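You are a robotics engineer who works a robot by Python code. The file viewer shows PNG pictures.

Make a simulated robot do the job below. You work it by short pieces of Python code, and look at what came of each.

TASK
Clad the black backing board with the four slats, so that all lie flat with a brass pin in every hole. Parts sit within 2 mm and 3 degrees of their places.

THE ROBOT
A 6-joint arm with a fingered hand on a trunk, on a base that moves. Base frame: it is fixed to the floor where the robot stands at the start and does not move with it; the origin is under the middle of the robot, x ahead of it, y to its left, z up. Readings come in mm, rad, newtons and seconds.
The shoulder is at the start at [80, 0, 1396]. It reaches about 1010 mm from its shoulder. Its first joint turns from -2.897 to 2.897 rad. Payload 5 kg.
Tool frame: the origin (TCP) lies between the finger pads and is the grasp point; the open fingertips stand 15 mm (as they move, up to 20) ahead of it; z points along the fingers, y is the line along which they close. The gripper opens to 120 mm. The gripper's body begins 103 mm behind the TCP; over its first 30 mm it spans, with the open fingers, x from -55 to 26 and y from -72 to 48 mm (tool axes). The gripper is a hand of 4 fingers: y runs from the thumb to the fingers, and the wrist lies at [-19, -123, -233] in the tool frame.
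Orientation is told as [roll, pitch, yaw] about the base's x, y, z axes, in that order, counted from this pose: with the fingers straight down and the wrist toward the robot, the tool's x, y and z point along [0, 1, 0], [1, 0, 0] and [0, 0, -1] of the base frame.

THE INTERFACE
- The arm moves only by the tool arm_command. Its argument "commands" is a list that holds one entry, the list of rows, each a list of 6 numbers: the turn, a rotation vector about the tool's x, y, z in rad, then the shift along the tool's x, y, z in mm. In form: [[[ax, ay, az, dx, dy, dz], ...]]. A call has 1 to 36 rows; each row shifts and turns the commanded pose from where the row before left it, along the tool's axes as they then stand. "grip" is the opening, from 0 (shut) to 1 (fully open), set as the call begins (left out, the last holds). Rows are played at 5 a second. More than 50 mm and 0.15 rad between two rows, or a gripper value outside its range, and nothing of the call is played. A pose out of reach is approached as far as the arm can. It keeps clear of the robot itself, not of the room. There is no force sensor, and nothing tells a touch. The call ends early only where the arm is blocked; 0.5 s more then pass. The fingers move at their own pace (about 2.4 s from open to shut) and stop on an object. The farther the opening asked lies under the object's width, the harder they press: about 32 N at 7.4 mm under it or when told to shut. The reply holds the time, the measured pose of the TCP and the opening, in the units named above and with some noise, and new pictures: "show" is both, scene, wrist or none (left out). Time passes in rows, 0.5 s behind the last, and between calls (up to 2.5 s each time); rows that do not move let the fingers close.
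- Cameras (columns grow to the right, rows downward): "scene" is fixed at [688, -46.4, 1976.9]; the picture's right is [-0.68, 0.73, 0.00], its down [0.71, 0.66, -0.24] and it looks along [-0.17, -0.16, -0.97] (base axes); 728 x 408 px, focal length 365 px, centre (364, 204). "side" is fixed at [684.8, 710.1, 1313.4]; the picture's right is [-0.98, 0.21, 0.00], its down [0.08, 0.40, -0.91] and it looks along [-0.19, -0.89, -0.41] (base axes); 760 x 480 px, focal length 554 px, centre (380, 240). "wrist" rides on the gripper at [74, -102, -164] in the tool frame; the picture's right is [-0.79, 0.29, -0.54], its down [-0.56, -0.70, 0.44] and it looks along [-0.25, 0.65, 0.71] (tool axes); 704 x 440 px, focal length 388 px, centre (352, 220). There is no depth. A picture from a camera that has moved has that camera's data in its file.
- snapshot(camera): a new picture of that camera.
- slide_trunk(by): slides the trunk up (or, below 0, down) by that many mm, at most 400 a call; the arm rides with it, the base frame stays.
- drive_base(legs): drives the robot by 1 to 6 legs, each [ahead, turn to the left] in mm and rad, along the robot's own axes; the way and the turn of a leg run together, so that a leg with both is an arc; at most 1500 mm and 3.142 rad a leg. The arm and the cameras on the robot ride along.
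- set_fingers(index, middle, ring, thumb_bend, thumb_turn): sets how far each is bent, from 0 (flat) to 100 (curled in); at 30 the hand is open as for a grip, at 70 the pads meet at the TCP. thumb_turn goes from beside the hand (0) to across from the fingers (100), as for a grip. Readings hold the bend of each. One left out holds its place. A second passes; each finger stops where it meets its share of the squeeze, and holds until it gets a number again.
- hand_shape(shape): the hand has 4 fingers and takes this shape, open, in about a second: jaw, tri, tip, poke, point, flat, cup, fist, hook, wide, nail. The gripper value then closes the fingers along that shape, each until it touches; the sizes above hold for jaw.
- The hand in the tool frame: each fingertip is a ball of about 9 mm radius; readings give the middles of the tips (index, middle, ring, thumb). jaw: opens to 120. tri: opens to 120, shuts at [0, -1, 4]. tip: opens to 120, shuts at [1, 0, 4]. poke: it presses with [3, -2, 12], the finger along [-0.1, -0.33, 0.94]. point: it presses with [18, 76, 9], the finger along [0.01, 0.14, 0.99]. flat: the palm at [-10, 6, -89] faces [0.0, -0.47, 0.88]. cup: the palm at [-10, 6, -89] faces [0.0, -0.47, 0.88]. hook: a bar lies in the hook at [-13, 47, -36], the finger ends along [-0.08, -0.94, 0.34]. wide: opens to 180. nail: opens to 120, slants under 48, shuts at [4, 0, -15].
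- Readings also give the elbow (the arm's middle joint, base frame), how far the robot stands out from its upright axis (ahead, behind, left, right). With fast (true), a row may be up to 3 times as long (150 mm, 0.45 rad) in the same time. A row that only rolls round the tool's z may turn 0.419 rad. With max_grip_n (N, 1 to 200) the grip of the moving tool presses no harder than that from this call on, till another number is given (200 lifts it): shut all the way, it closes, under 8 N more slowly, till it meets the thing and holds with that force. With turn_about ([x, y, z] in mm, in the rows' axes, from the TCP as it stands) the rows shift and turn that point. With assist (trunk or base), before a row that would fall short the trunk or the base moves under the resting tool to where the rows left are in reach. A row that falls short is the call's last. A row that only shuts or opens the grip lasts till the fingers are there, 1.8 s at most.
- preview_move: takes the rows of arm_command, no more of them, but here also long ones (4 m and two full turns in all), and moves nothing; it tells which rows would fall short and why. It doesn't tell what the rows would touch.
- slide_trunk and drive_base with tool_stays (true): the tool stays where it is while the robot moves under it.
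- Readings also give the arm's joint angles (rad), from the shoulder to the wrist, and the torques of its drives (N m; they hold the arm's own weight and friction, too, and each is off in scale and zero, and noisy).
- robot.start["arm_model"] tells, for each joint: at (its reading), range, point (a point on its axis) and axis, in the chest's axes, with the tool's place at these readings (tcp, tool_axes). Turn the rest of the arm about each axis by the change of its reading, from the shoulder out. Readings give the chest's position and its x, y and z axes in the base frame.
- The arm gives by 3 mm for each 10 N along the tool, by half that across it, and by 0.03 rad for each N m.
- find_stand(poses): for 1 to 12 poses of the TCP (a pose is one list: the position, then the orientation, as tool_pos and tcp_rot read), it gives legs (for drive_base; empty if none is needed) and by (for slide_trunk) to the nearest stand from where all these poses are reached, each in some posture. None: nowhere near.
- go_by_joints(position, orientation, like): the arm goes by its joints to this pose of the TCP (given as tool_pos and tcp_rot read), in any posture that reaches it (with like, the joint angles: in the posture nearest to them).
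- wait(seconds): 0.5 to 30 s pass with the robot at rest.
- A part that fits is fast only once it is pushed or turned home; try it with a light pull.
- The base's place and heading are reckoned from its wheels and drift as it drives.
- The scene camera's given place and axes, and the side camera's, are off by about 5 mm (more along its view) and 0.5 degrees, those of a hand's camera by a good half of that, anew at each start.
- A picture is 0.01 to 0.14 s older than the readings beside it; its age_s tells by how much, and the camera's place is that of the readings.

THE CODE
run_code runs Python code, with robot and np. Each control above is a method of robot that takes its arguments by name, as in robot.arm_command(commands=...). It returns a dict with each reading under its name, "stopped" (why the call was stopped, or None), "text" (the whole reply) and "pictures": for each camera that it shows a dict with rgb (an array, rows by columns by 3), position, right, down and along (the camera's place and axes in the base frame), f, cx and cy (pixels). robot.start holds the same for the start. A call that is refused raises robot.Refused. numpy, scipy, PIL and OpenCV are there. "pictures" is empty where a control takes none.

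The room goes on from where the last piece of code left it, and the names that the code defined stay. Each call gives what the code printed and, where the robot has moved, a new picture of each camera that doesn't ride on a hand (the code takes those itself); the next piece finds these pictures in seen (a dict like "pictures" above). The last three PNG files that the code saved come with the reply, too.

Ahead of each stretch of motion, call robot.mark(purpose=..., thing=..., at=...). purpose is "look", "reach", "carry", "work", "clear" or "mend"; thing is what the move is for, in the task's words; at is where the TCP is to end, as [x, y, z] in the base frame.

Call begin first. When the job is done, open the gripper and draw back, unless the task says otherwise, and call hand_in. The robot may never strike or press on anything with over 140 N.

Request:
begin()

```text
The code runs in /workdir/runs/start0.
t: 0.0
tool_pos: [357.7, -618.7, 1141.5]
tcp_rot: [-0.001, 0.0, 0.0]
gripper_width: 119.7
shape: jaw
bend: [30.0, 30.0, 30.0, 30.0, 97.0]
fingertips: [[8.0, 68.0, 3.3], [-13.9, 69.0, 5.0], [-36.1, 69.3, 0.4], [0.1, -68.8, 2.4]]
joint angles: [1.333, 0.986, 0.0, 1.225, 0.679, -1.943, -0.991]
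joint torques: [3.39, 32.19, 1.72, 7.33, 0.88, 0.56, -0.09]
elbow: [162.8, -352.3, 1201.8]
trunk travel left (down, up): [-675.0, 165.0]
robot x, y, heading: [1.5, -1.8, -0.002]
stands out: [450.0, 296.0, 338.0, 694.0]
chest position: [-0.7, -1.0, 1396.5]
chest axes: [[1.0, 0.0, -0.0001], [0.0, 1.0, 0.0002], [0.0001, -0.0002, 1.0]]
at 0 s; pictures: scene, side
```

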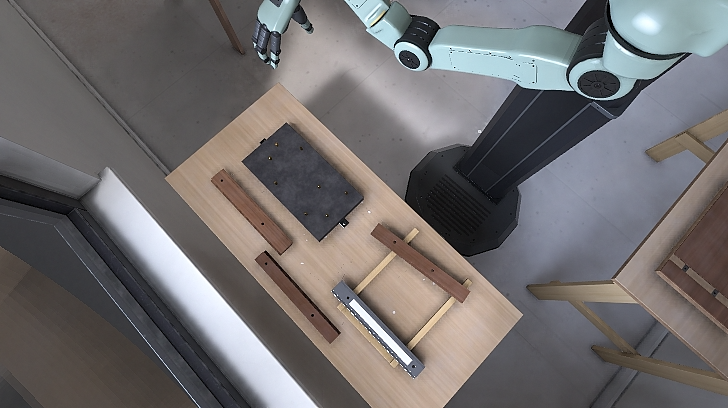

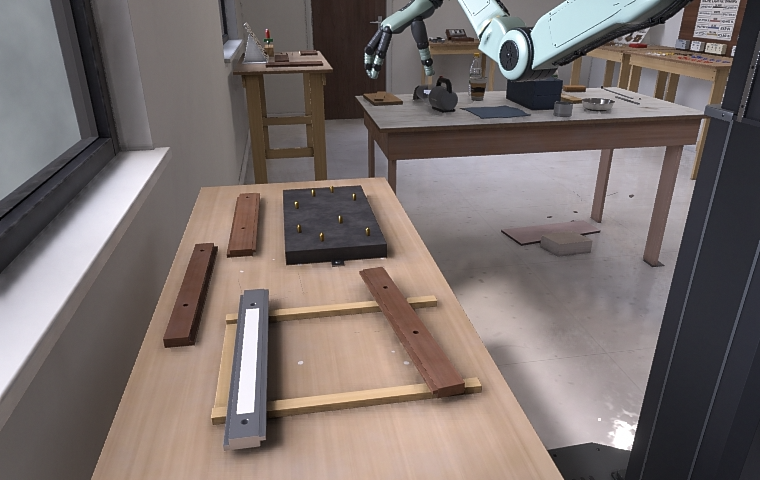

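```python
import numpy as np, cv2
from PIL import Image
print({k:v for k,v in robot.start.items() if k not in('pictures','text')})
P0=robot.start['pictures']
for k,v in P0.items(): print(k,{a:b for a,b in v.items() if a!='rgb'})
def crop(rgb,x0,y0,x1,y1,s,name):
    im=Image.fromarray(rgb[y0:y1,x0:x1]).resize(((x1-x0)*s,(y1-y0)*s),Image.BICUBIC); im.save(name)
crop(P0['scene']['rgb'],190,100,500,400,4,'a.png')
crop(P0['side']['rgb'],150,170,500,470,4,'b.png')
w=robot.snapshot(camera='wrist')
print(w.keys())
Image.fromarray(w['pictures']['wrist']['rgb']).save('c.png')
```

```text
{'stopped': None, 't': 0.0, 'tool_pos': [357.7, -618.7, 1141.5], 'tcp_rot': [-0.001, 0.0, 0.0], 'gripper_width': 119.7, 'shape': 'jaw', 'bend': [30.0, 30.0, 30.0, 30.0, 97.0], 'fingertips': [[8.0, 68.0, 3.3], [-13.9, 69.0, 5.0], [-36.1, 69.3, 0.4], [0.1, -68.8, 2.4]], 'joint angles': [1.333, 0.986, 0.0, 1.225, 0.679, -1.943, -0.991], 'joint torques': [3.39, 32.19, 1.72, 7.33, 0.88, 0.56, -0.09], 'elbow': [162.8, -352.3, 1201.8], 'trunk travel left (down, up)': [-675.0, 165.0], 'robot x, y, heading': [1.5, -1.8, -0.002], 'stands out': [450.0, 296.0, 338.0, 694.0], 'chest position': [-0.7, -1.0, 1396.5], 'chest axes': [[1.0, 0.0, -0.0001], [0.0, 1.0, 0.0002], [0.0001, -0.0002, 1.0]], 'arm_model': {'at': [1.33273, 0.98646, 0.0, 1.2247, 0.67823, -1.94273, -0.99082], 'range': [[-2.86234, 2.86234], [-1.15192, 2.16421], [0.0, 0.0], [0.03491, 2.56563], [-2.86234, 2.86234], [-2.00713, 2.00713], [-3.00197, 3.00197]], 'point': [[79.9, 0.4, 105.1], [79.9, 0.3, 0.1], [103.9, -98.7, -67.3], [165.0, -350.5, -192.1], [191.0, -457.7, -158.1], [234.7, -637.8, -20.0], [276.8, -637.8, -75.9]], 'axis': [[0.0001, -0.0002, -1.0], [-0.9718, -0.2358, 0.0], [0.0, 0.0, 0.0], [-0.9718, -0.2358, 0.0], [0.189, -0.7791, 0.5977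], [-0.6684, -0.548, -0.503], [0.6016, -0.0005, -0.7988]], 'slides': [False, False, False, False, False, False, False], 'tcp': [357.6, -618.4, -253.0], 'tool_axes': [[0.0003, 1.0, -0.0004], [1.0, -0.0003, -0.0003], [-0.0003, -0.0004, -1.0]]}}
scene {'position': array([ 688. ,  -46.4, 1976.9]), 'right': array([-0.6837,  0.7298,  0.    ]), 'down': array([ 0.7089,  0.6641, -0.2375]), 'along': array([-0.1733, -0.1624, -0.9714]), 'f': 364.8, 'cx': 364.0, 'cy': 204.0, 'age_s': 0.099}
wrist {'position': array([ 255.6, -545.6, 1306.7]), 'right': array([ 0.2889, -0.7889,  0.5423]), 'down': array([-0.7009, -0.5602, -0.4417]), 'along': array([ 0.6523, -0.2524, -0.7148]), 'f': 388.2, 'cx': 352.0, 'cy': 220.0, 'age_s': 0.046}
side {'position': array([ 684.8,  710.1, 1313.4]), 'right': array([-0.9787,  0.2053,  0.    ]), 'down': array([ 0.084 ,  0.4005, -0.9124]), 'along': array([-0.1874, -0.893 , -0.4092]), 'f': 554.1, 'cx': 380.0, 'cy': 240.0, 'age_s': 0.103}
dict_keys(['stopped', 'text', 'taken', 'pictures'])
at 0 s; pictures: a.png, b.png, c.png
```

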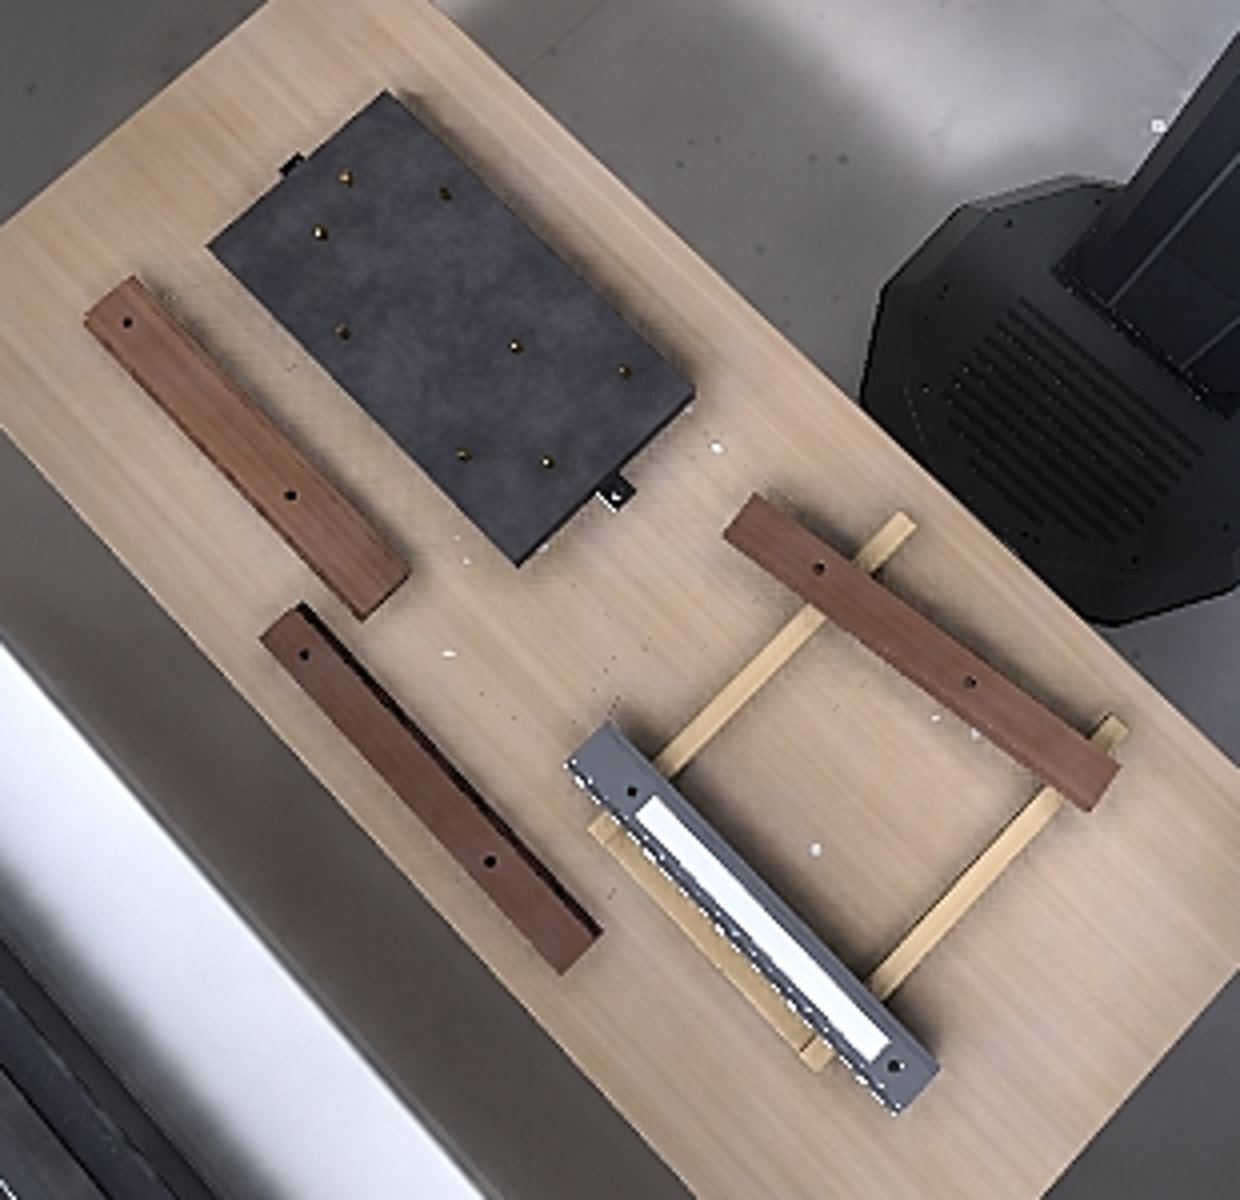

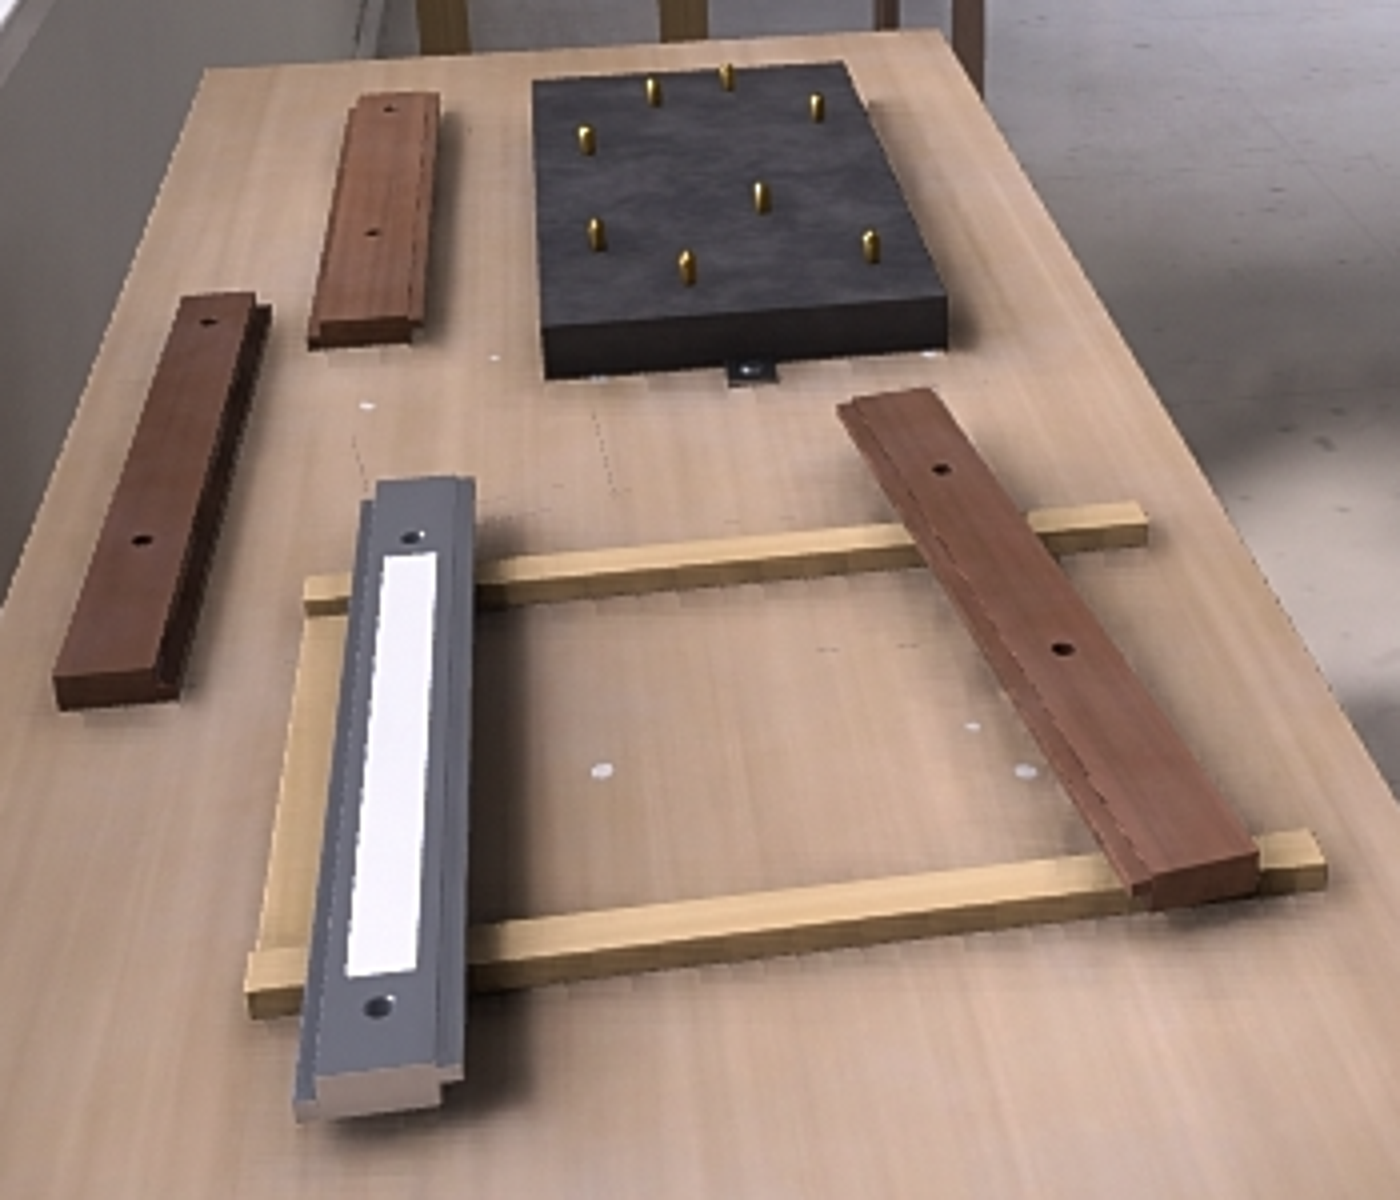

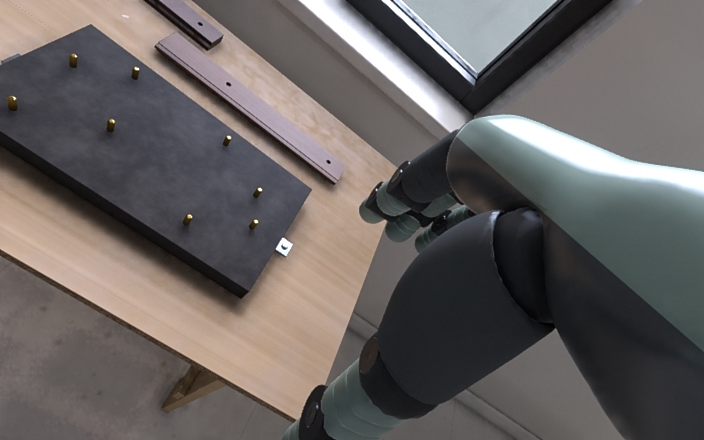

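```python
def avg(cam,n=8):
    ims=[];p=None
    for i in range(n):
        p=robot.snapshot(camera=cam)['pictures'][cam]; ims.append(p['rgb'].astype(np.float32))
    d=dict(p); d['rgb']=np.clip(np.mean(ims,0),0,255).astype(np.uint8); d['fl']=np.mean(ims,0); d['sd']=np.std(ims,0).mean()
    return d
S0=avg('scene',12);D0=avg('side',12);W0=avg('wrist',12)
print(S0['sd'],D0['sd'],W0['sd'])
for p in (S0,D0,W0): print({a:b for a,b in p.items() if a not in('rgb','fl')})
def crop(rgb,x0,y0,x1,y1,s,name=None,g=1.0):
    a=rgb[y0:y1,x0:x1].astype(np.float32)
    a=255*(a/255)**g
    im=Image.fromarray(a.astype(np.uint8)).resize(((x1-x0)*s,(y1-y0)*s),Image.BICUBIC)
    if name: im.save(name)
    return im
crop(D0['rgb'],155,180,305,360,7,'a.png',0.7)
crop(D0['rgb'],200,255,490,460,5,'b.png',0.7)
crop(W0['rgb'],0,0,360,310,4,'c.png',0.7)
```

```text
0.72782046 0.7364374 6.208455
{'position': array([ 688. ,  -46.4, 1976.9]), 'right': array([-0.6837,  0.7298,  0.    ]), 'down': array([ 0.7089,  0.6641, -0.2375]), 'along': array([-0.1733, -0.1624, -0.9714]), 'f': 364.8, 'cx': 364.0, 'cy': 204.0, 'age_s': 0.099, 'sd': np.float32(0.72782046)}
{'position': array([ 684.8,  710.1, 1313.4]), 'right': array([-0.9787,  0.2053,  0.    ]), 'down': array([ 0.084 ,  0.4005, -0.9124]), 'along': array([-0.1874, -0.893 , -0.4092]), 'f': 554.1, 'cx': 380.0, 'cy': 240.0, 'age_s': 0.103, 'sd': np.float32(0.7364374)}
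{'position': array([ 255.6, -545.6, 1306.7]), 'right': array([ 0.2889, -0.7889,  0.5423]), 'down': array([-0.7009, -0.5602, -0.4417]), 'along': array([ 0.6523, -0.2524, -0.7148]), 'f': 388.2, 'cx': 352.0, 'cy': 220.0, 'age_s': 0.046, 'sd': np.float32(6.208455)}
at 0 s; pictures: a.png, b.png, c.png
```

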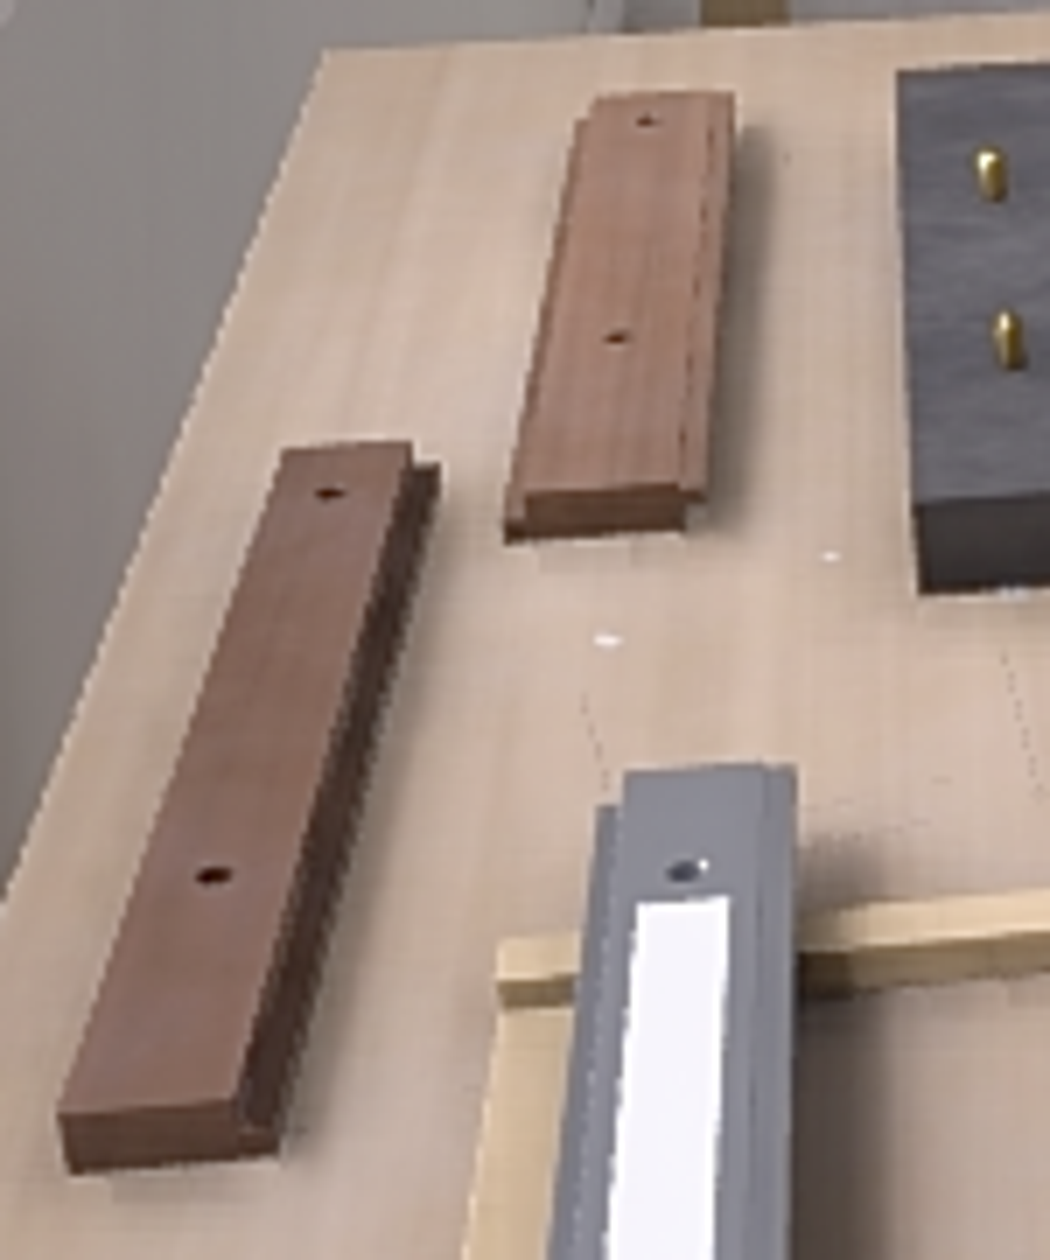

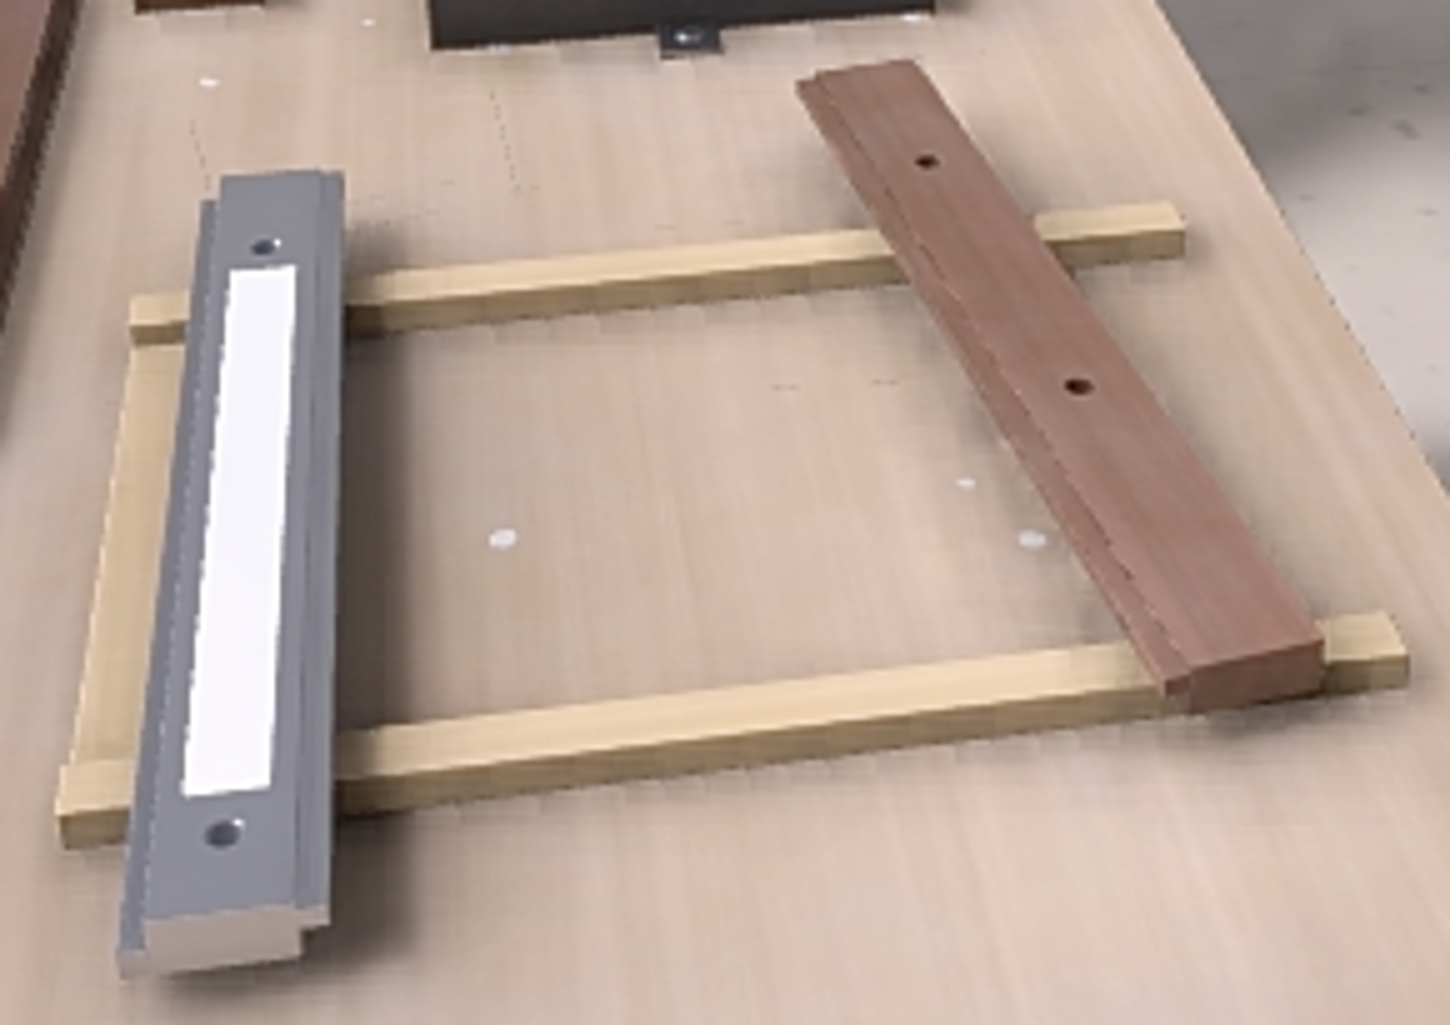

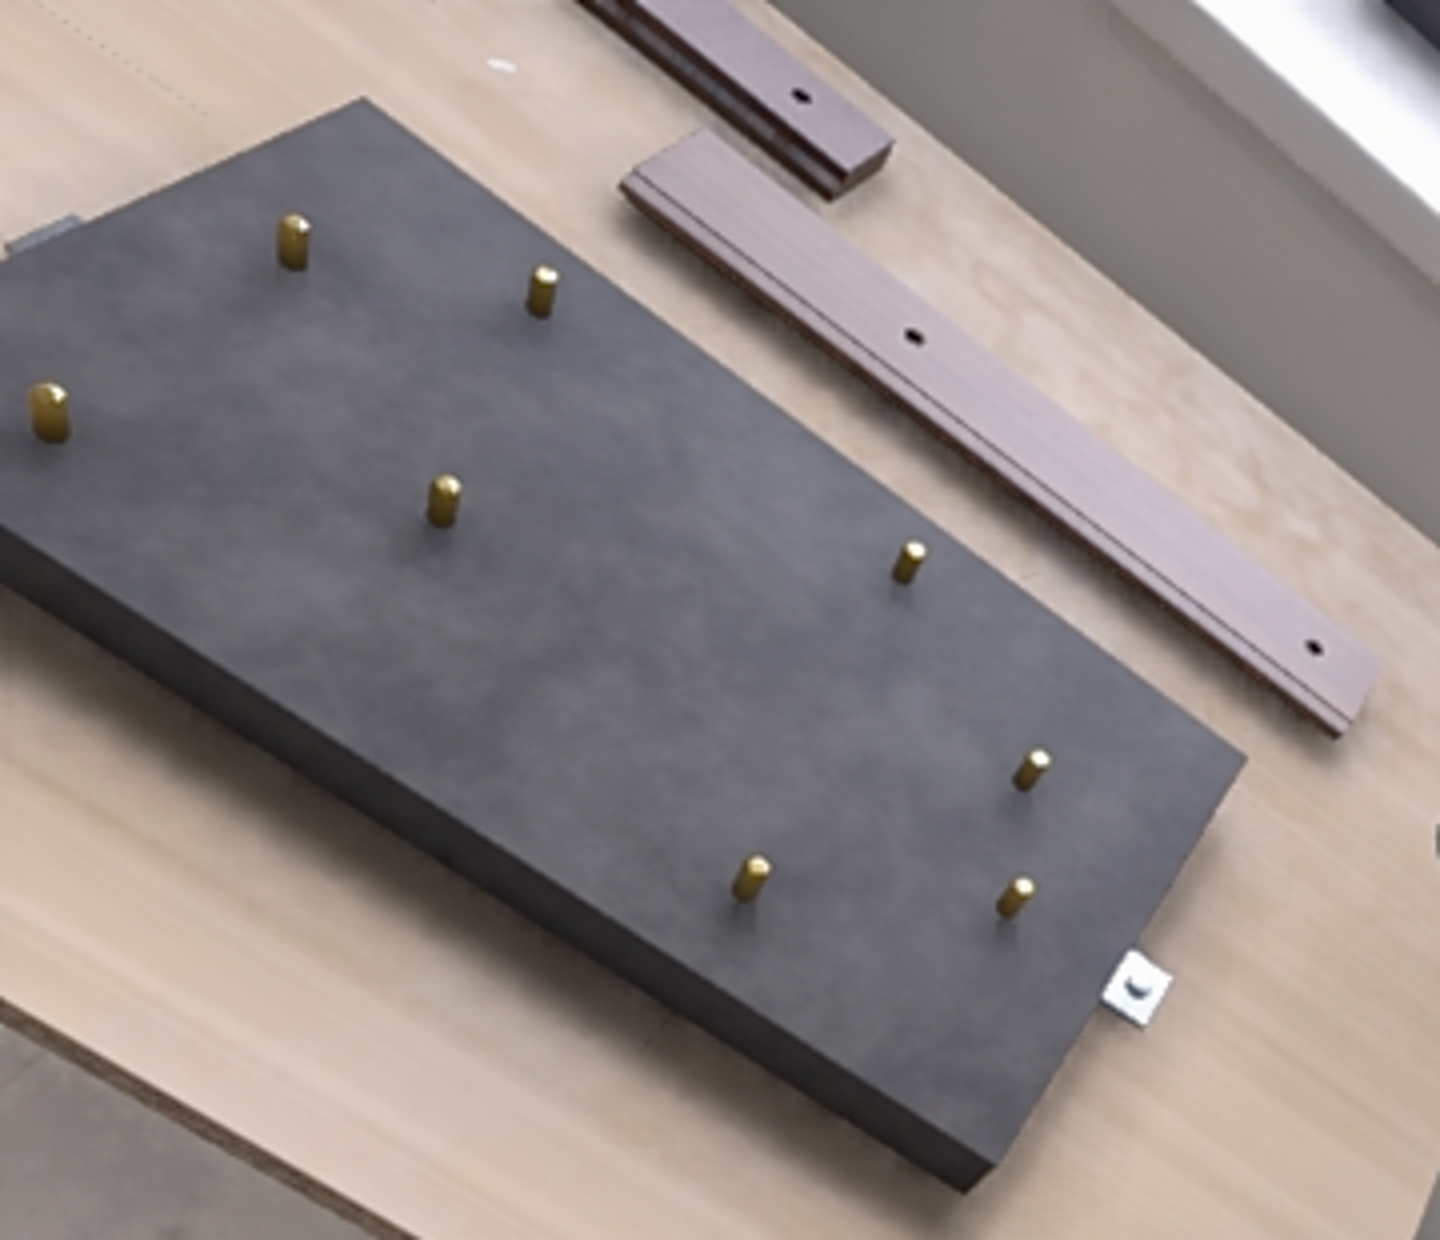

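```python
from scipy.optimize import least_squares
from scipy.spatial.transform import Rotation as Rot
np.set_printoptions(precision=2,suppress=True,linewidth=160)
def camR(c): return np.array([c['right'],c['down'],c['along']],float)
def proj(c,X):
    q=(np.asarray(X,float)-c['position'])@camR(c).T
    return np.stack([c['cx']+c['f']*q[...,0]/q[...,2],c['cy']+c['f']*q[...,1]/q[...,2]],-1)
def ray(c,u):
    d=np.array([(u[0]-c['cx'])/c['f'],(u[1]-c['cy'])/c['f'],1])@camR(c); return d/np.linalg.norm(d)
def onz(c,u,z):
    d=ray(c,u); return c['position']+d*(z-c['position'][2])/d[2]
def tri(obs):
    A=np.zeros((3,3));b=np.zeros(3)
    for c,u in obs:
        d=ray(c,u);M=np.eye(3)-np.outer(d,d);A+=M;b+=M@c['position']
    return np.linalg.solve(A,b)
s_=lambda x,y:(190+x/4,100+y/4)
d_=lambda x,y:(150+x/4,170+y/4)
w_=lambda x,y:(x/4,y/4)
obs={
'b1':dict(s=s_(387,90),d=d_(845,62),w=w_(999,1164)),
'b2':dict(s=s_(206,245),d=d_(532,80),w=w_(1247,759)),
'b3':dict(s=s_(517,568),d=d_(542,325),w=w_(363,96)),
'b4':dict(s=s_(696,394),d=d_(948,295)),
'hB1':dict(s=s_(127,322),d=d_(390,109),w=w_(1314,647)),
'hB2':dict(s=s_(291,495),d=d_(373,233),w=w_(914,336)),
'hA1':dict(s=s_(304,654),d=d_(208,322),w=w_(801,96)),
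'hA2':dict(s=s_(490,861),d=d_(142,540)),
'hG1':dict(s=s_(632,792),d=d_(412,538)),
'hG2':dict(s=s_(895,1066),d=d_(379,1006)),
'hC1':dict(s=s_(819,568),d=d_(941,469)),
'hC2':dict(s=s_(970,682),d=d_(1063,649)),
'sp1':dict(s=s_(449,654),d=d_(367,406),w=w_(501,66)),
'sp2':dict(s=s_(816,850),d=d_(601,771)),
'sp3':dict(s=s_(936,717),d=d_(972,726)),
'p1':dict(s=s_(346,178),d=d_(727,70),w=w_(1022,888)),
'p2':dict(s=s_(445,193),d=d_(817,100),w=w_(757,868)),
'p3':dict(s=s_(320,233),d=d_(654,85),w=w_(1038,760)),
'p4':dict(s=s_(342,331),d=d_(587,132),w=w_(913,552)),
'p5':dict(s=s_(516,346),d=d_(762,189),w=w_(446,488)),
'p6':dict(s=s_(624,371),d=d_(871,238),w=w_(49,398)),
'p7':dict(s=s_(463,455),d=d_(597,226),w=w_(544,277)),
'p8':dict(s=s_(547,462),d=d_(687,259),w=w_(294,227)),
}
cams={'s':S0,'d':D0,'w':W0}
for k,o in obs.items():
    X=tri([(cams[c],u) for c,u in o.items()]); print(k,X,[proj(cams[c],X)-u for c,u in o.items()])
def adj(c,p):
    d={k:c[k] for k in('f','cx','cy')}; R=camR(c)@Rot.from_rotvec(p[3:]).as_matrix().T
    d.update(position=c['position']+p[:3],right=R[0],down=R[1],along=R[2]); return d
names=list(obs)
X0=np.array([tri([(cams[c],u) for c,u in obs[k].items()]) for k in names])
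def res(v):
    cc={c:adj(cams[c],v[6*i:6*i+6]) for i,c in enumerate('sdw')}
    X=v[18:].reshape(-1,3);r=[]
    for k,x in zip(names,X):
        for c,u in obs[k].items(): r+=list((proj(cc[c],x)-u)/(0.3 if k[0]!='p' else 0.6))
    for i,(a,b) in enumerate([(4,.006),(4,.006),(2.5,.004)]): r+=list(v[6*i:6*i+3]/a)+list(v[6*i+3:6*i+6]/b)
    I=names.index
    for grp in (['b1','b2','b3','b4'],['hB1','hB2','hA1','hA2'],['hG1','hG2','hC1','hC2'],['sp1','sp2','sp3'],['p%d'%i for i in range(1,9)]):
        z=X[[I(g) for g in grp],2]; r+=list((z-z.mean())/0.3)
    return np.array(r)
sol=least_squares(res,np.r_[np.zeros(18),X0.ravel()],x_scale='jac')
v=sol.x;print(sol.cost,v[:18].reshape(3,6)*[1,1,1,57.3,57.3,57.3])
XX=dict(zip(names,v[18:].reshape(-1,3)))
for k in names: print(k,XX[k])
CC={c:adj(cams[c],v[6*i:6*i+6]) for i,c in enumerate('sdw')}
for a,b in [('hA1','hA2'),('hB1','hB2'),('hG1','hG2'),('hC1','hC2'),('p2','p6'),('p1','p5'),('p3','p8'),('p4','p7'),('b1','b4'),('b2','b3'),('b1','b2'),('b4','b3')]:
    d=XX[b]-XX[a];print(a,b,np.linalg.norm(d[:2]).round(1),np.degrees(np.arctan2(d[1],d[0])).round(2))
```

```text
b1 [ 461.   -611.45  865.79] [array([-0.26, -0.56]), array([-1.86, -0.58]), array([-4.28,  2.08])]
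b2 [ 655.68 -619.25  865.67] [array([-0.11, -0.42]), array([-1.44, -0.88]), array([-2.49,  1.3 ])]
b3 [ 669.5  -253.66  865.58] [array([-0.54, -1.02]), array([-2.31,  0.04]), array([-4.29, -0.37])]
b4 [ 473.85 -243.81  866.76] [array([ 0.74, -0.62]), array([-1.52,  0.25])]
hB1 [ 743.27 -623.76  852.  ] [array([-0.07, -0.39]), array([-1.5 , -1.09]), array([-2.29,  1.34])]
hB2 [ 750.3  -423.56  851.86] [array([-0.17, -0.32]), array([-1.59, -1.03]), array([-2.34,  1.24])]
hA1 [ 827.83 -326.06  851.44] [array([-0.1 , -0.35]), array([-1.71, -1.06]), array([-1.99,  1.09])]
hA2 [ 836.22 -114.55  849.85] [array([ 0.48, -0.65]), array([-1.47,  0.05])]
hG1 [728.06 -71.6  862.5 ] [array([ 0.53, -0.63]), array([-1.52,  0.11])]
hG2 [736.95 194.25 863.56] [array([ 0.41, -0.58]), array([-1.7,  0.2])]
hC1 [511.05 -81.67 863.31] [array([ 0.32, -0.28]), array([-0.75,  0.11])]
hC2 [497.09  58.88 863.87] [array([ 0.44, -0.36]), array([-1.14,  0.19])]
sp1 [ 752.59 -248.74  835.27] [array([-0.14, -0.6 ]), array([-2.09, -0.61]), array([-2.54,  0.6 ])]
sp2 [665.24  57.88 835.21] [array([ 0.51, -0.57]), array([-1.59,  0.18])]
sp3 [530.49  59.62 835.85] [array([ 0.36, -0.32]), array([-0.97,  0.14])]
p1 [ 540.12 -572.75  879.11] [array([-0.18, -0.5 ]), array([-1.72, -0.71]), array([-3.47,  1.63])]
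p2 [ 495.27 -505.47  879.26] [array([-0.4 , -0.42]), array([-1.58, -0.5 ]), array([-4.15,  1.57])]
p3 [ 586.64 -554.04  879.24] [array([-0.21, -0.63]), array([-1.86, -0.77]), array([-3.52,  1.47])]
p4 [ 631.24 -480.91  879.44] [array([-0.05, -0.43]), array([-1.82, -0.89]), array([-2.88,  1.46])]
p5 [ 546.92 -372.45  879.5 ] [array([-0.14, -0.34]), array([-1.84, -0.57]), array([-3.68,  1.32])]
p6 [ 502.99 -296.04  878.89] [array([ 0.17, -0.33]), array([-2.03, -0.37]), array([-3.53,  1.18])]
p7 [ 636.35 -340.51  879.69] [array([-0.03, -0.44]), array([-2.15, -0.85]), array([-3.21,  1.33])]
p8 [ 595.99 -289.25  879.17] [array([ 0.07, -0.38]), array([-2.04, -0.62]), array([-3.05,  1.12])]
18.65579728558466 [[ 1.11 -0.44  0.46 -0.13 -0.03  0.17]
 [ 0.71 -0.7  -0.87 -0.16 -0.27  0.22]
 [-0.71  0.45  0.16  0.01  0.04 -0.07]]
b1 [ 464.73 -614.26  866.06]
b2 [ 659.77 -621.55  865.98]
b3 [ 672.27 -256.49  866.07]
b4 [ 477.46 -248.58  866.22]
hB1 [ 747.93 -626.12  852.02]
hB2 [ 754.33 -424.92  852.09]
hA1 [ 831.53 -327.02  852.02]
hA2 [ 840.17 -116.4   851.94]
hG1 [731.8  -74.41 863.41]
hG2 [739.99 191.43 863.43]
hC1 [515.16 -85.45 863.39]
hC2 [500.41  55.1  863.39]
sp1 [ 755.68 -250.12  835.7 ]
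sp2 [668.59  54.92 835.6 ]
sp3 [534.16  56.03 835.59]
p1 [ 543.69 -575.    879.8 ]
p2 [ 498.68 -507.69  879.81]
p3 [ 590.43 -556.43  879.81]
p4 [ 634.98 -482.5   879.83]
p5 [ 550.15 -373.83  879.85]
p6 [ 505.36 -297.1   879.81]
p7 [ 639.81 -341.67  879.88]
p8 [ 598.8  -290.23  879.83]
hA1 hA2 210.8 87.65
hB1 hB2 201.3 88.18
hG1 hG2 266.0 88.23
hC1 hC2 141.3 95.99
p2 p6 210.7 88.18
p1 p5 201.3 88.16
p3 p8 266.3 88.2
p4 p7 140.9 88.04
b1 b4 365.9 88.01
b2 b3 365.3 88.04
b1 b2 195.2 -2.14
b4 b3 195.0 -2.32
at 0 s; pictures: none, as the robot has not moved
```

```python
AM=robot.start['arm_model']
q0=np.array(AM['at']);PT=np.array(AM['point']);AX=np.array(AM['axis']);RG=np.array(AM['range'])
R0=np.array([[0,1,0],[1,0,0],[0,0,-1]],float).T
def rpy2R(r): return Rot.from_euler('xyz',r).as_matrix()@R0
def R2rpy(R): return Rot.from_matrix(R@R0.T).as_euler('xyz')
def orth(R):
    u,s,vt=np.linalg.svd(R);return u@vt
TA=orth(np.array(AM['tool_axes']).T)
def fk(q,full=False):
    R=np.eye(3);t=np.zeros(3);pts=[]
    for i in range(7):
        pts.append(R@PT[i]+t)
        if i==2: continue
        Ri=Rot.from_rotvec(AX[i]/np.linalg.norm(AX[i])*(q[i]-q0[i])).as_matrix()
        t=t+R@(PT[i]-Ri@PT[i]);R=R@Ri
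    if full: return R@np.array(AM['tcp'])+t,R@TA,np.array(pts)
    return R@np.array(AM['tcp'])+t,R@TA
IDX=[0,1,3,4,5,6]
def ik(p,R,qs,base=(0,0,0),cz=1396.5):
    Rb=Rot.from_euler('z',base[2]).as_matrix()
    pl=Rb.T@(np.array(p)-[base[0],base[1],cz]);Rl=Rb.T@R
    def f(x):
        q=np.zeros(7);q[IDX]=x;a,b=fk(q)
        return np.r_[a-pl,200*Rot.from_matrix(b@Rl.T).as_rotvec()]
    s=least_squares(f,np.array(qs)[IDX],method='lm',max_nfev=300)
    q=np.zeros(7);q[IDX]=s.x
    return q,np.linalg.norm(s.fun)
print(fk(q0,True))
for q in ([0,0,0,0,0,0,0],[0,1.57,0,0,0,0,0]): print(fk(np.array(q,float),True))
# room
s=CC['s'];d=CC['d']
print('table',[onz(s,u,835.6) for u in [(278,83),(164,178),(523,314)]], onz(d,(202,186),835.6),onz(d,(386,178),835.6))
print('sill',tri([(s,(107,167)),(d,(170,147))]))
print('base',[onz(s,u,150) for u in [(404,198),(410,172),(430,152),(460,143),(466,256),(497,248),(518,224),(520,195)]])
print('leg',onz(s,(527,287),0),onz(s,(612,279),850))
crop(S0['rgb'],380,0,728,408,3,'a.png',0.55)
print(robot.preview_move(commands=[[[0,0,0.5,100,0,0]]]))
```

```text
(array([ 357.6, -618.4, -253. ]), array([[ 0.,  1., -0.],
       [ 1., -0., -0.],
       [-0., -0., -1.]]), array([[  79.9,    0.4,  105.1],
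       [  79.9,    0.3,    0.1],
       [ 103.9,  -98.7,  -67.3],
       [ 165. , -350.5, -192.1],
       [ 191. , -457.7, -158.1],
       [ 234.7, -637.8,  -20. ],
       [ 276.8, -637.8,  -75.9]]))
(array([   38.12,    19.54, -1006.96]), array([[-0. ,  0.8, -0.6],
       [ 1. , -0. , -0. ],
       [-0. , -0.6, -0.8]]), array([[  79.9 ,    0.4 ,  105.1 ],
       [  79.98,    0.35,    0.1 ],
       [  79.95,    0.3 , -122.05],
       [ 118.76,    0.23, -407.01],
       [  80.1 ,    0.19, -515.78],
       [  80.09,    0.1 , -746.9 ],
       [  80.08,    0.1 , -816.88]]))
(array([1087.01,   19.75,  -42.58]), array([[ 0. ,  0.6,  0.8],
       [ 1. ,  0. , -0. ],
       [-0. ,  0.8, -0.6]]), array([[ 79.9 ,   0.4 , 105.1 ],
       [ 79.98,   0.35,   0.1 ],
       [202.13,   0.33,  -0.03],
       [487.13,   0.33,  38.55],
       [595.86,   0.31,  -0.2 ],
       [826.98,   0.27,  -0.39],
       [896.96,   0.28,  -0.46]]))
table [array([ 375.2 , -760.91,  835.6 ]), array([ 872.86, -779.59,  835.6 ]), array([406.9 , 338.94, 835.6 ])] [ 872.48 -793.49  835.6 ] [ 369.6  -754.28  835.6 ]
sill [ 953.31 -874.29  927.83]
base [array([ 199.66, -228.79,  150.  ]), array([  72.34, -300.25,  150.  ]), array([ -85.05, -297.13,  150.  ]), array([-234.63, -213.5 ,  150.  ]), array([210.73, 195.17, 150.  ]), array([ 73.56, 282.67, 150.  ]), array([-95.71, 284.35, 150.  ]), array([-224.54,  198.3 ,  150.  ])]
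leg [ 76.65 553.2    0.  ] [144.83 467.87 850.  ]
{'stopped': None, 'text': 'would fall short: row 1 (row 1: joint 5 at its end (1 is at the shoulder); short by 9.0 mm and 0.035 rad; the last pose is in reach with the trunk moved by 50.0 mm; with assist the robot looks for a place from which the rows are in reach)\nfingertips at the last pose, as now bent (base frame): [[421.0, -544.0, 1139.0], [411.0, -564.0, 1138.0], [401.0, -583.0, 1143.0], [297.0, -486.0, 1141.0]]', 'would fall short': 'row 1 (row 1: joint 5 at its end (1 is at the shoulder); short by 9.0 mm and 0.035 rad; the last pose is in reach with the trunk moved by 50.0 mm; with assist the robot looks for a place from which the rows are in reach)', 'fingertips at the last pose, as now bent (base frame)': [[421.0, -544.0, 1139.0], [411.0, -564.0, 1138.0], [401.0, -583.0, 1143.0], [297.0, -486.0, 1141.0]], 'pictures': {}}
at 0 s; pictures: scene, side, a.png
```

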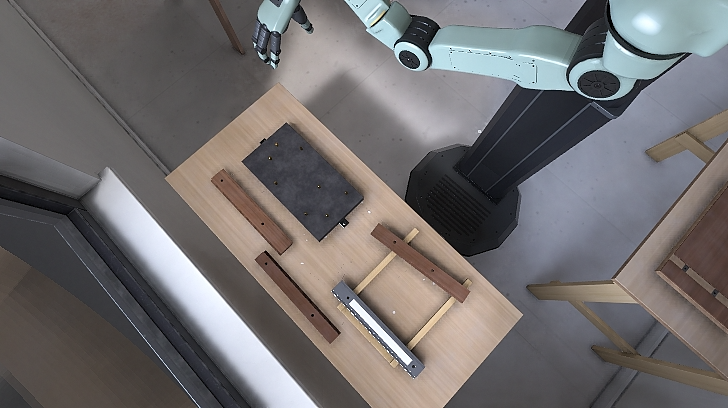

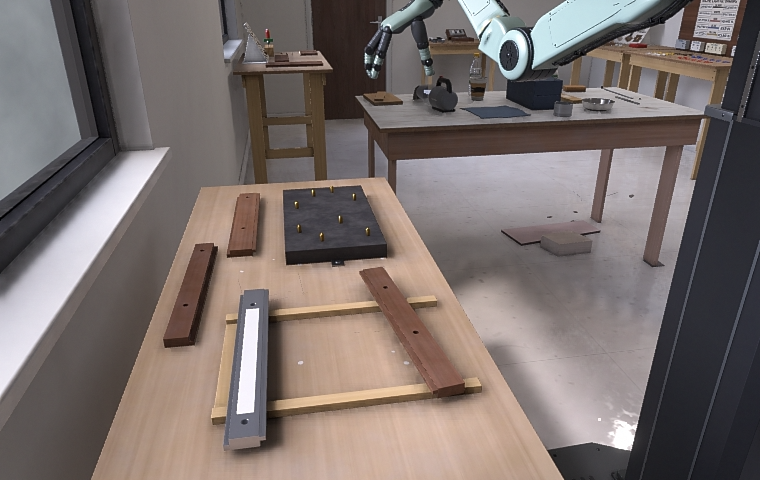

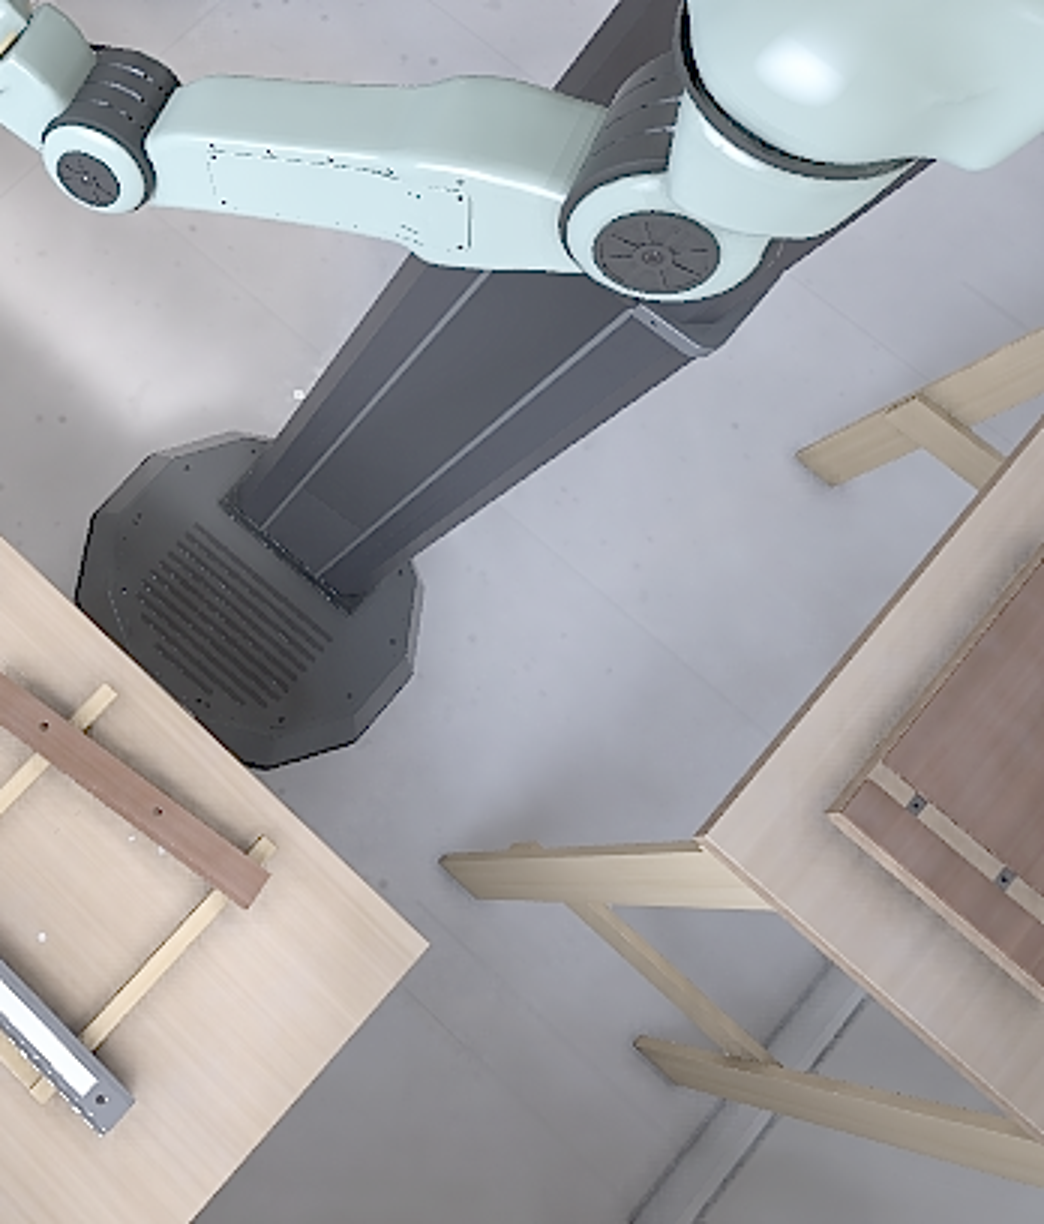

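```python
pz,Rz0,ptz=fk(np.zeros(7),True)
WT=Rz0.T@(ptz[5]-pz);print(WT)
SH=np.array([80,0.3,0.]);L1=np.hypot(38.8,407.1);L2=np.hypot(38.7,339.9)
a1=np.arctan2(38.8,407.1);a2=np.arctan2(-38.7,339.9)
def rz(a): c,s=np.cos(a),np.sin(a);return np.array([[c,-s,0],[s,c,0],[0,0,1]])
def ry(a): c,s=np.cos(a),np.sin(a);return np.array([[c,0,s],[0,1,0],[-s,0,c]])
def rx(a): c,s=np.cos(a),np.sin(a);return np.array([[1,0,0],[0,c,-s],[0,s,c]])
def aik(p,R,base=(0,0,0),cz=1396.5):
    Rb=rz(base[2]);pl=Rb.T@(np.array(p,float)-[base[0],base[1],cz]);Rl=Rb.T@R
    w=pl+Rl@WT-SH;q1=-np.arctan2(w[1],w[0]);h=np.hypot(w[0],w[1]);D=np.hypot(h,w[2])
    c=(D*D-L1*L1-L2*L2)/(2*L1*L2)
    if c>1: return None,D
    e=np.arccos(c);g=np.arctan2(h,-w[2]);t1=g-np.arctan2(L2*np.sin(e),L1+L2*np.cos(e))
    q2=t1-a1;q4=e+a1-a2
    M=(rz(-q1)@ry(-(q2+q4))).T@Rl@Rz0.T   # = rz(-q5) ry(-q6) rz(-q7)
    b=np.arccos(np.clip(M[2,2],-1,1));al=np.arctan2(M[1,2],M[0,2]);ga=np.arctan2(M[2,1],-M[2,0])
    return np.array([q1,q2,0,q4,-al,-b,-ga]),D
print(aik(robot.start['tool_pos'],rpy2R([0,0,0])),q0)
def pose(yaw,tilt=0): # tilt>0: thumb side higher
    return rz(np.radians(yaw))@ry(np.radians(tilt))@R0
PS={'Apick':([837,-185,856],pose(-2,-2)),'Aplace':([502,-432,886],pose(-182,-2)),
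'Bpick':([752,-485,858],pose(-2,4)),'Bplace':([547,-434,890],pose(-2,4)),
'Gpick':([736,50,870],pose(-2,4)),'Gplace':([593,-435,890],pose(-2,4)),
'Cpick':([503,20,872],pose(186,2)),'Cplace':([638,-437,890],pose(-2,2))}
def marg(p,R,base,cz):
    m=9
    for dz in (0,50):
        q,D=aik(np.array(p)+[0,0,dz],R,base,cz)
        if q is None: return -1
        m=min(m,(751-D)/150,2.007+q[5],3.0-abs(q[6]),2.86-abs(q[4]))
    return m
for sx in (80,110,140,170,200):
  for sy in (-150,-200,-250,-300):
    base=(sx-80,sy,0);czs=np.arange(1300,1562,10)
    M=np.array([[marg(p,R,base,cz) for cz in czs] for p,R in PS.values()])
    j=M.min(0).argmax()
    print(sx,sy,'single',czs[j],M.min(0).max().round(2),'per pose',M.max(1),czs[M.argmax(1)])
```

```text
[ -19.51 -122.94 -232.97]
(array([ 1.33,  0.98,  0.  ,  1.22,  0.68, -1.94, -0.99]), np.float64(657.3706254750306)) [ 1.33  0.99  0.    1.22  0.68 -1.94 -0.99]
80 -150 single 1440 -0.42 per pose [ 0.58 -0.06  0.37  0.75  0.64  0.71 -0.07  0.69] [1300 1540 1300 1560 1410 1530 1560 1490]
80 -200 single 1490 -0.3 per pose [ 0.6  -0.07  0.52  0.75  0.61  0.77 -0.    0.75] [1300 1560 1300 1560 1390 1550 1560 1510]
80 -250 single 1490 -0.35 per pose [ 0.58 -0.14  0.57  0.77  0.56  0.8   0.01  0.79] [1300 1560 1340 1560 1360 1560 1540 1530]
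80 -300 single 1480 -0.42 per pose [ 0.55 -0.18  0.62  0.78  0.5   0.81 -0.02  0.83] [1300 1560 1370 1560 1320 1560 1500 1540]
110 -150 single 1490 -0.33 per pose [ 0.68 -0.07  0.51  0.71  0.69  0.74 -0.12  0.72] [1330 1560 1310 1560 1450 1550 1560 1510]
110 -200 single 1530 -0.23 per pose [ 0.69 -0.14  0.57  0.73  0.65  0.77 -0.07  0.77] [1340 1560 1350 1560 1430 1560 1560 1530]
110 -250 single 1530 -0.29 per pose [ 0.68 -0.2   0.61  0.75  0.6   0.78  0.01  0.82] [1330 1560 1390 1560 1400 1560 1560 1550]
110 -300 single 1530 -0.33 per pose [ 0.66 -0.24  0.66  0.77  0.54  0.79  0.01  0.86] [1330 1560 1410 1560 1370 1560 1530 1560]
140 -150 single 1530 -0.25 per pose [ 0.74 -0.12  0.55  0.68  0.72  0.73 -0.17  0.75] [1380 1560 1360 1560 1480 1560 1560 1540]
140 -200 single 1560 -0.19 per pose [ 0.74 -0.19  0.6   0.7   0.68  0.74 -0.11  0.8 ] [1380 1560 1400 1560 1460 1560 1560 1560]
140 -250 single 1560 -0.24 per pose [ 0.74 -0.24  0.65  0.73  0.64  0.76 -0.04  0.82] [1380 1560 1420 1560 1440 1560 1560 1560]
140 -300 single 1560 -0.28 per pose [ 0.72 -0.28  0.69  0.76  0.58  0.78  0.05  0.84] [1370 1560 1450 1560 1410 1560 1560 1560]
170 -150 single 1560 -0.2 per pose [ 0.78 -0.16  0.59  0.65  0.76  0.7  -0.2   0.77] [1420 1560 1400 1560 1510 1560 1560 1560]
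170 -200 single 1560 -0.22 per pose [ 0.79 -0.22  0.65  0.68  0.71  0.71 -0.15  0.78] [1420 1560 1430 1560 1490 1560 1560 1560]
170 -250 single 1560 -0.27 per pose [ 0.78 -0.27  0.69  0.71  0.67  0.74 -0.08  0.8 ] [1420 1560 1460 1560 1470 1560 1560 1560]
170 -300 single 1560 -0.31 per pose [ 0.77 -0.31  0.73  0.75  0.61  0.76 -0.    0.82] [1410 1560 1480 1560 1440 1560 1560 1560]
200 -150 single 1560 -0.22 per pose [ 0.84 -0.19  0.63  0.62  0.78  0.67 -0.22  0.74] [1450 1560 1430 1560 1530 1560 1560 1560]
200 -200 single 1560 -0.25 per pose [ 0.83 -0.25  0.68  0.65  0.75  0.69 -0.17  0.76] [1450 1560 1460 1560 1520 1560 1560 1560]
200 -250 single 1560 -0.29 per pose [ 0.83 -0.29  0.72  0.7   0.7   0.72 -0.11  0.78] [1450 1560 1480 1560 1500 1560 1560 1560]
200 -300 single 1560 -0.33 per pose [ 0.8  -0.33  0.77  0.75  0.64  0.76 -0.04  0.81] [1440 1560 1500 1560 1470 1560 1560 1560]
at 0 s; pictures: none, as the robot has not moved
```

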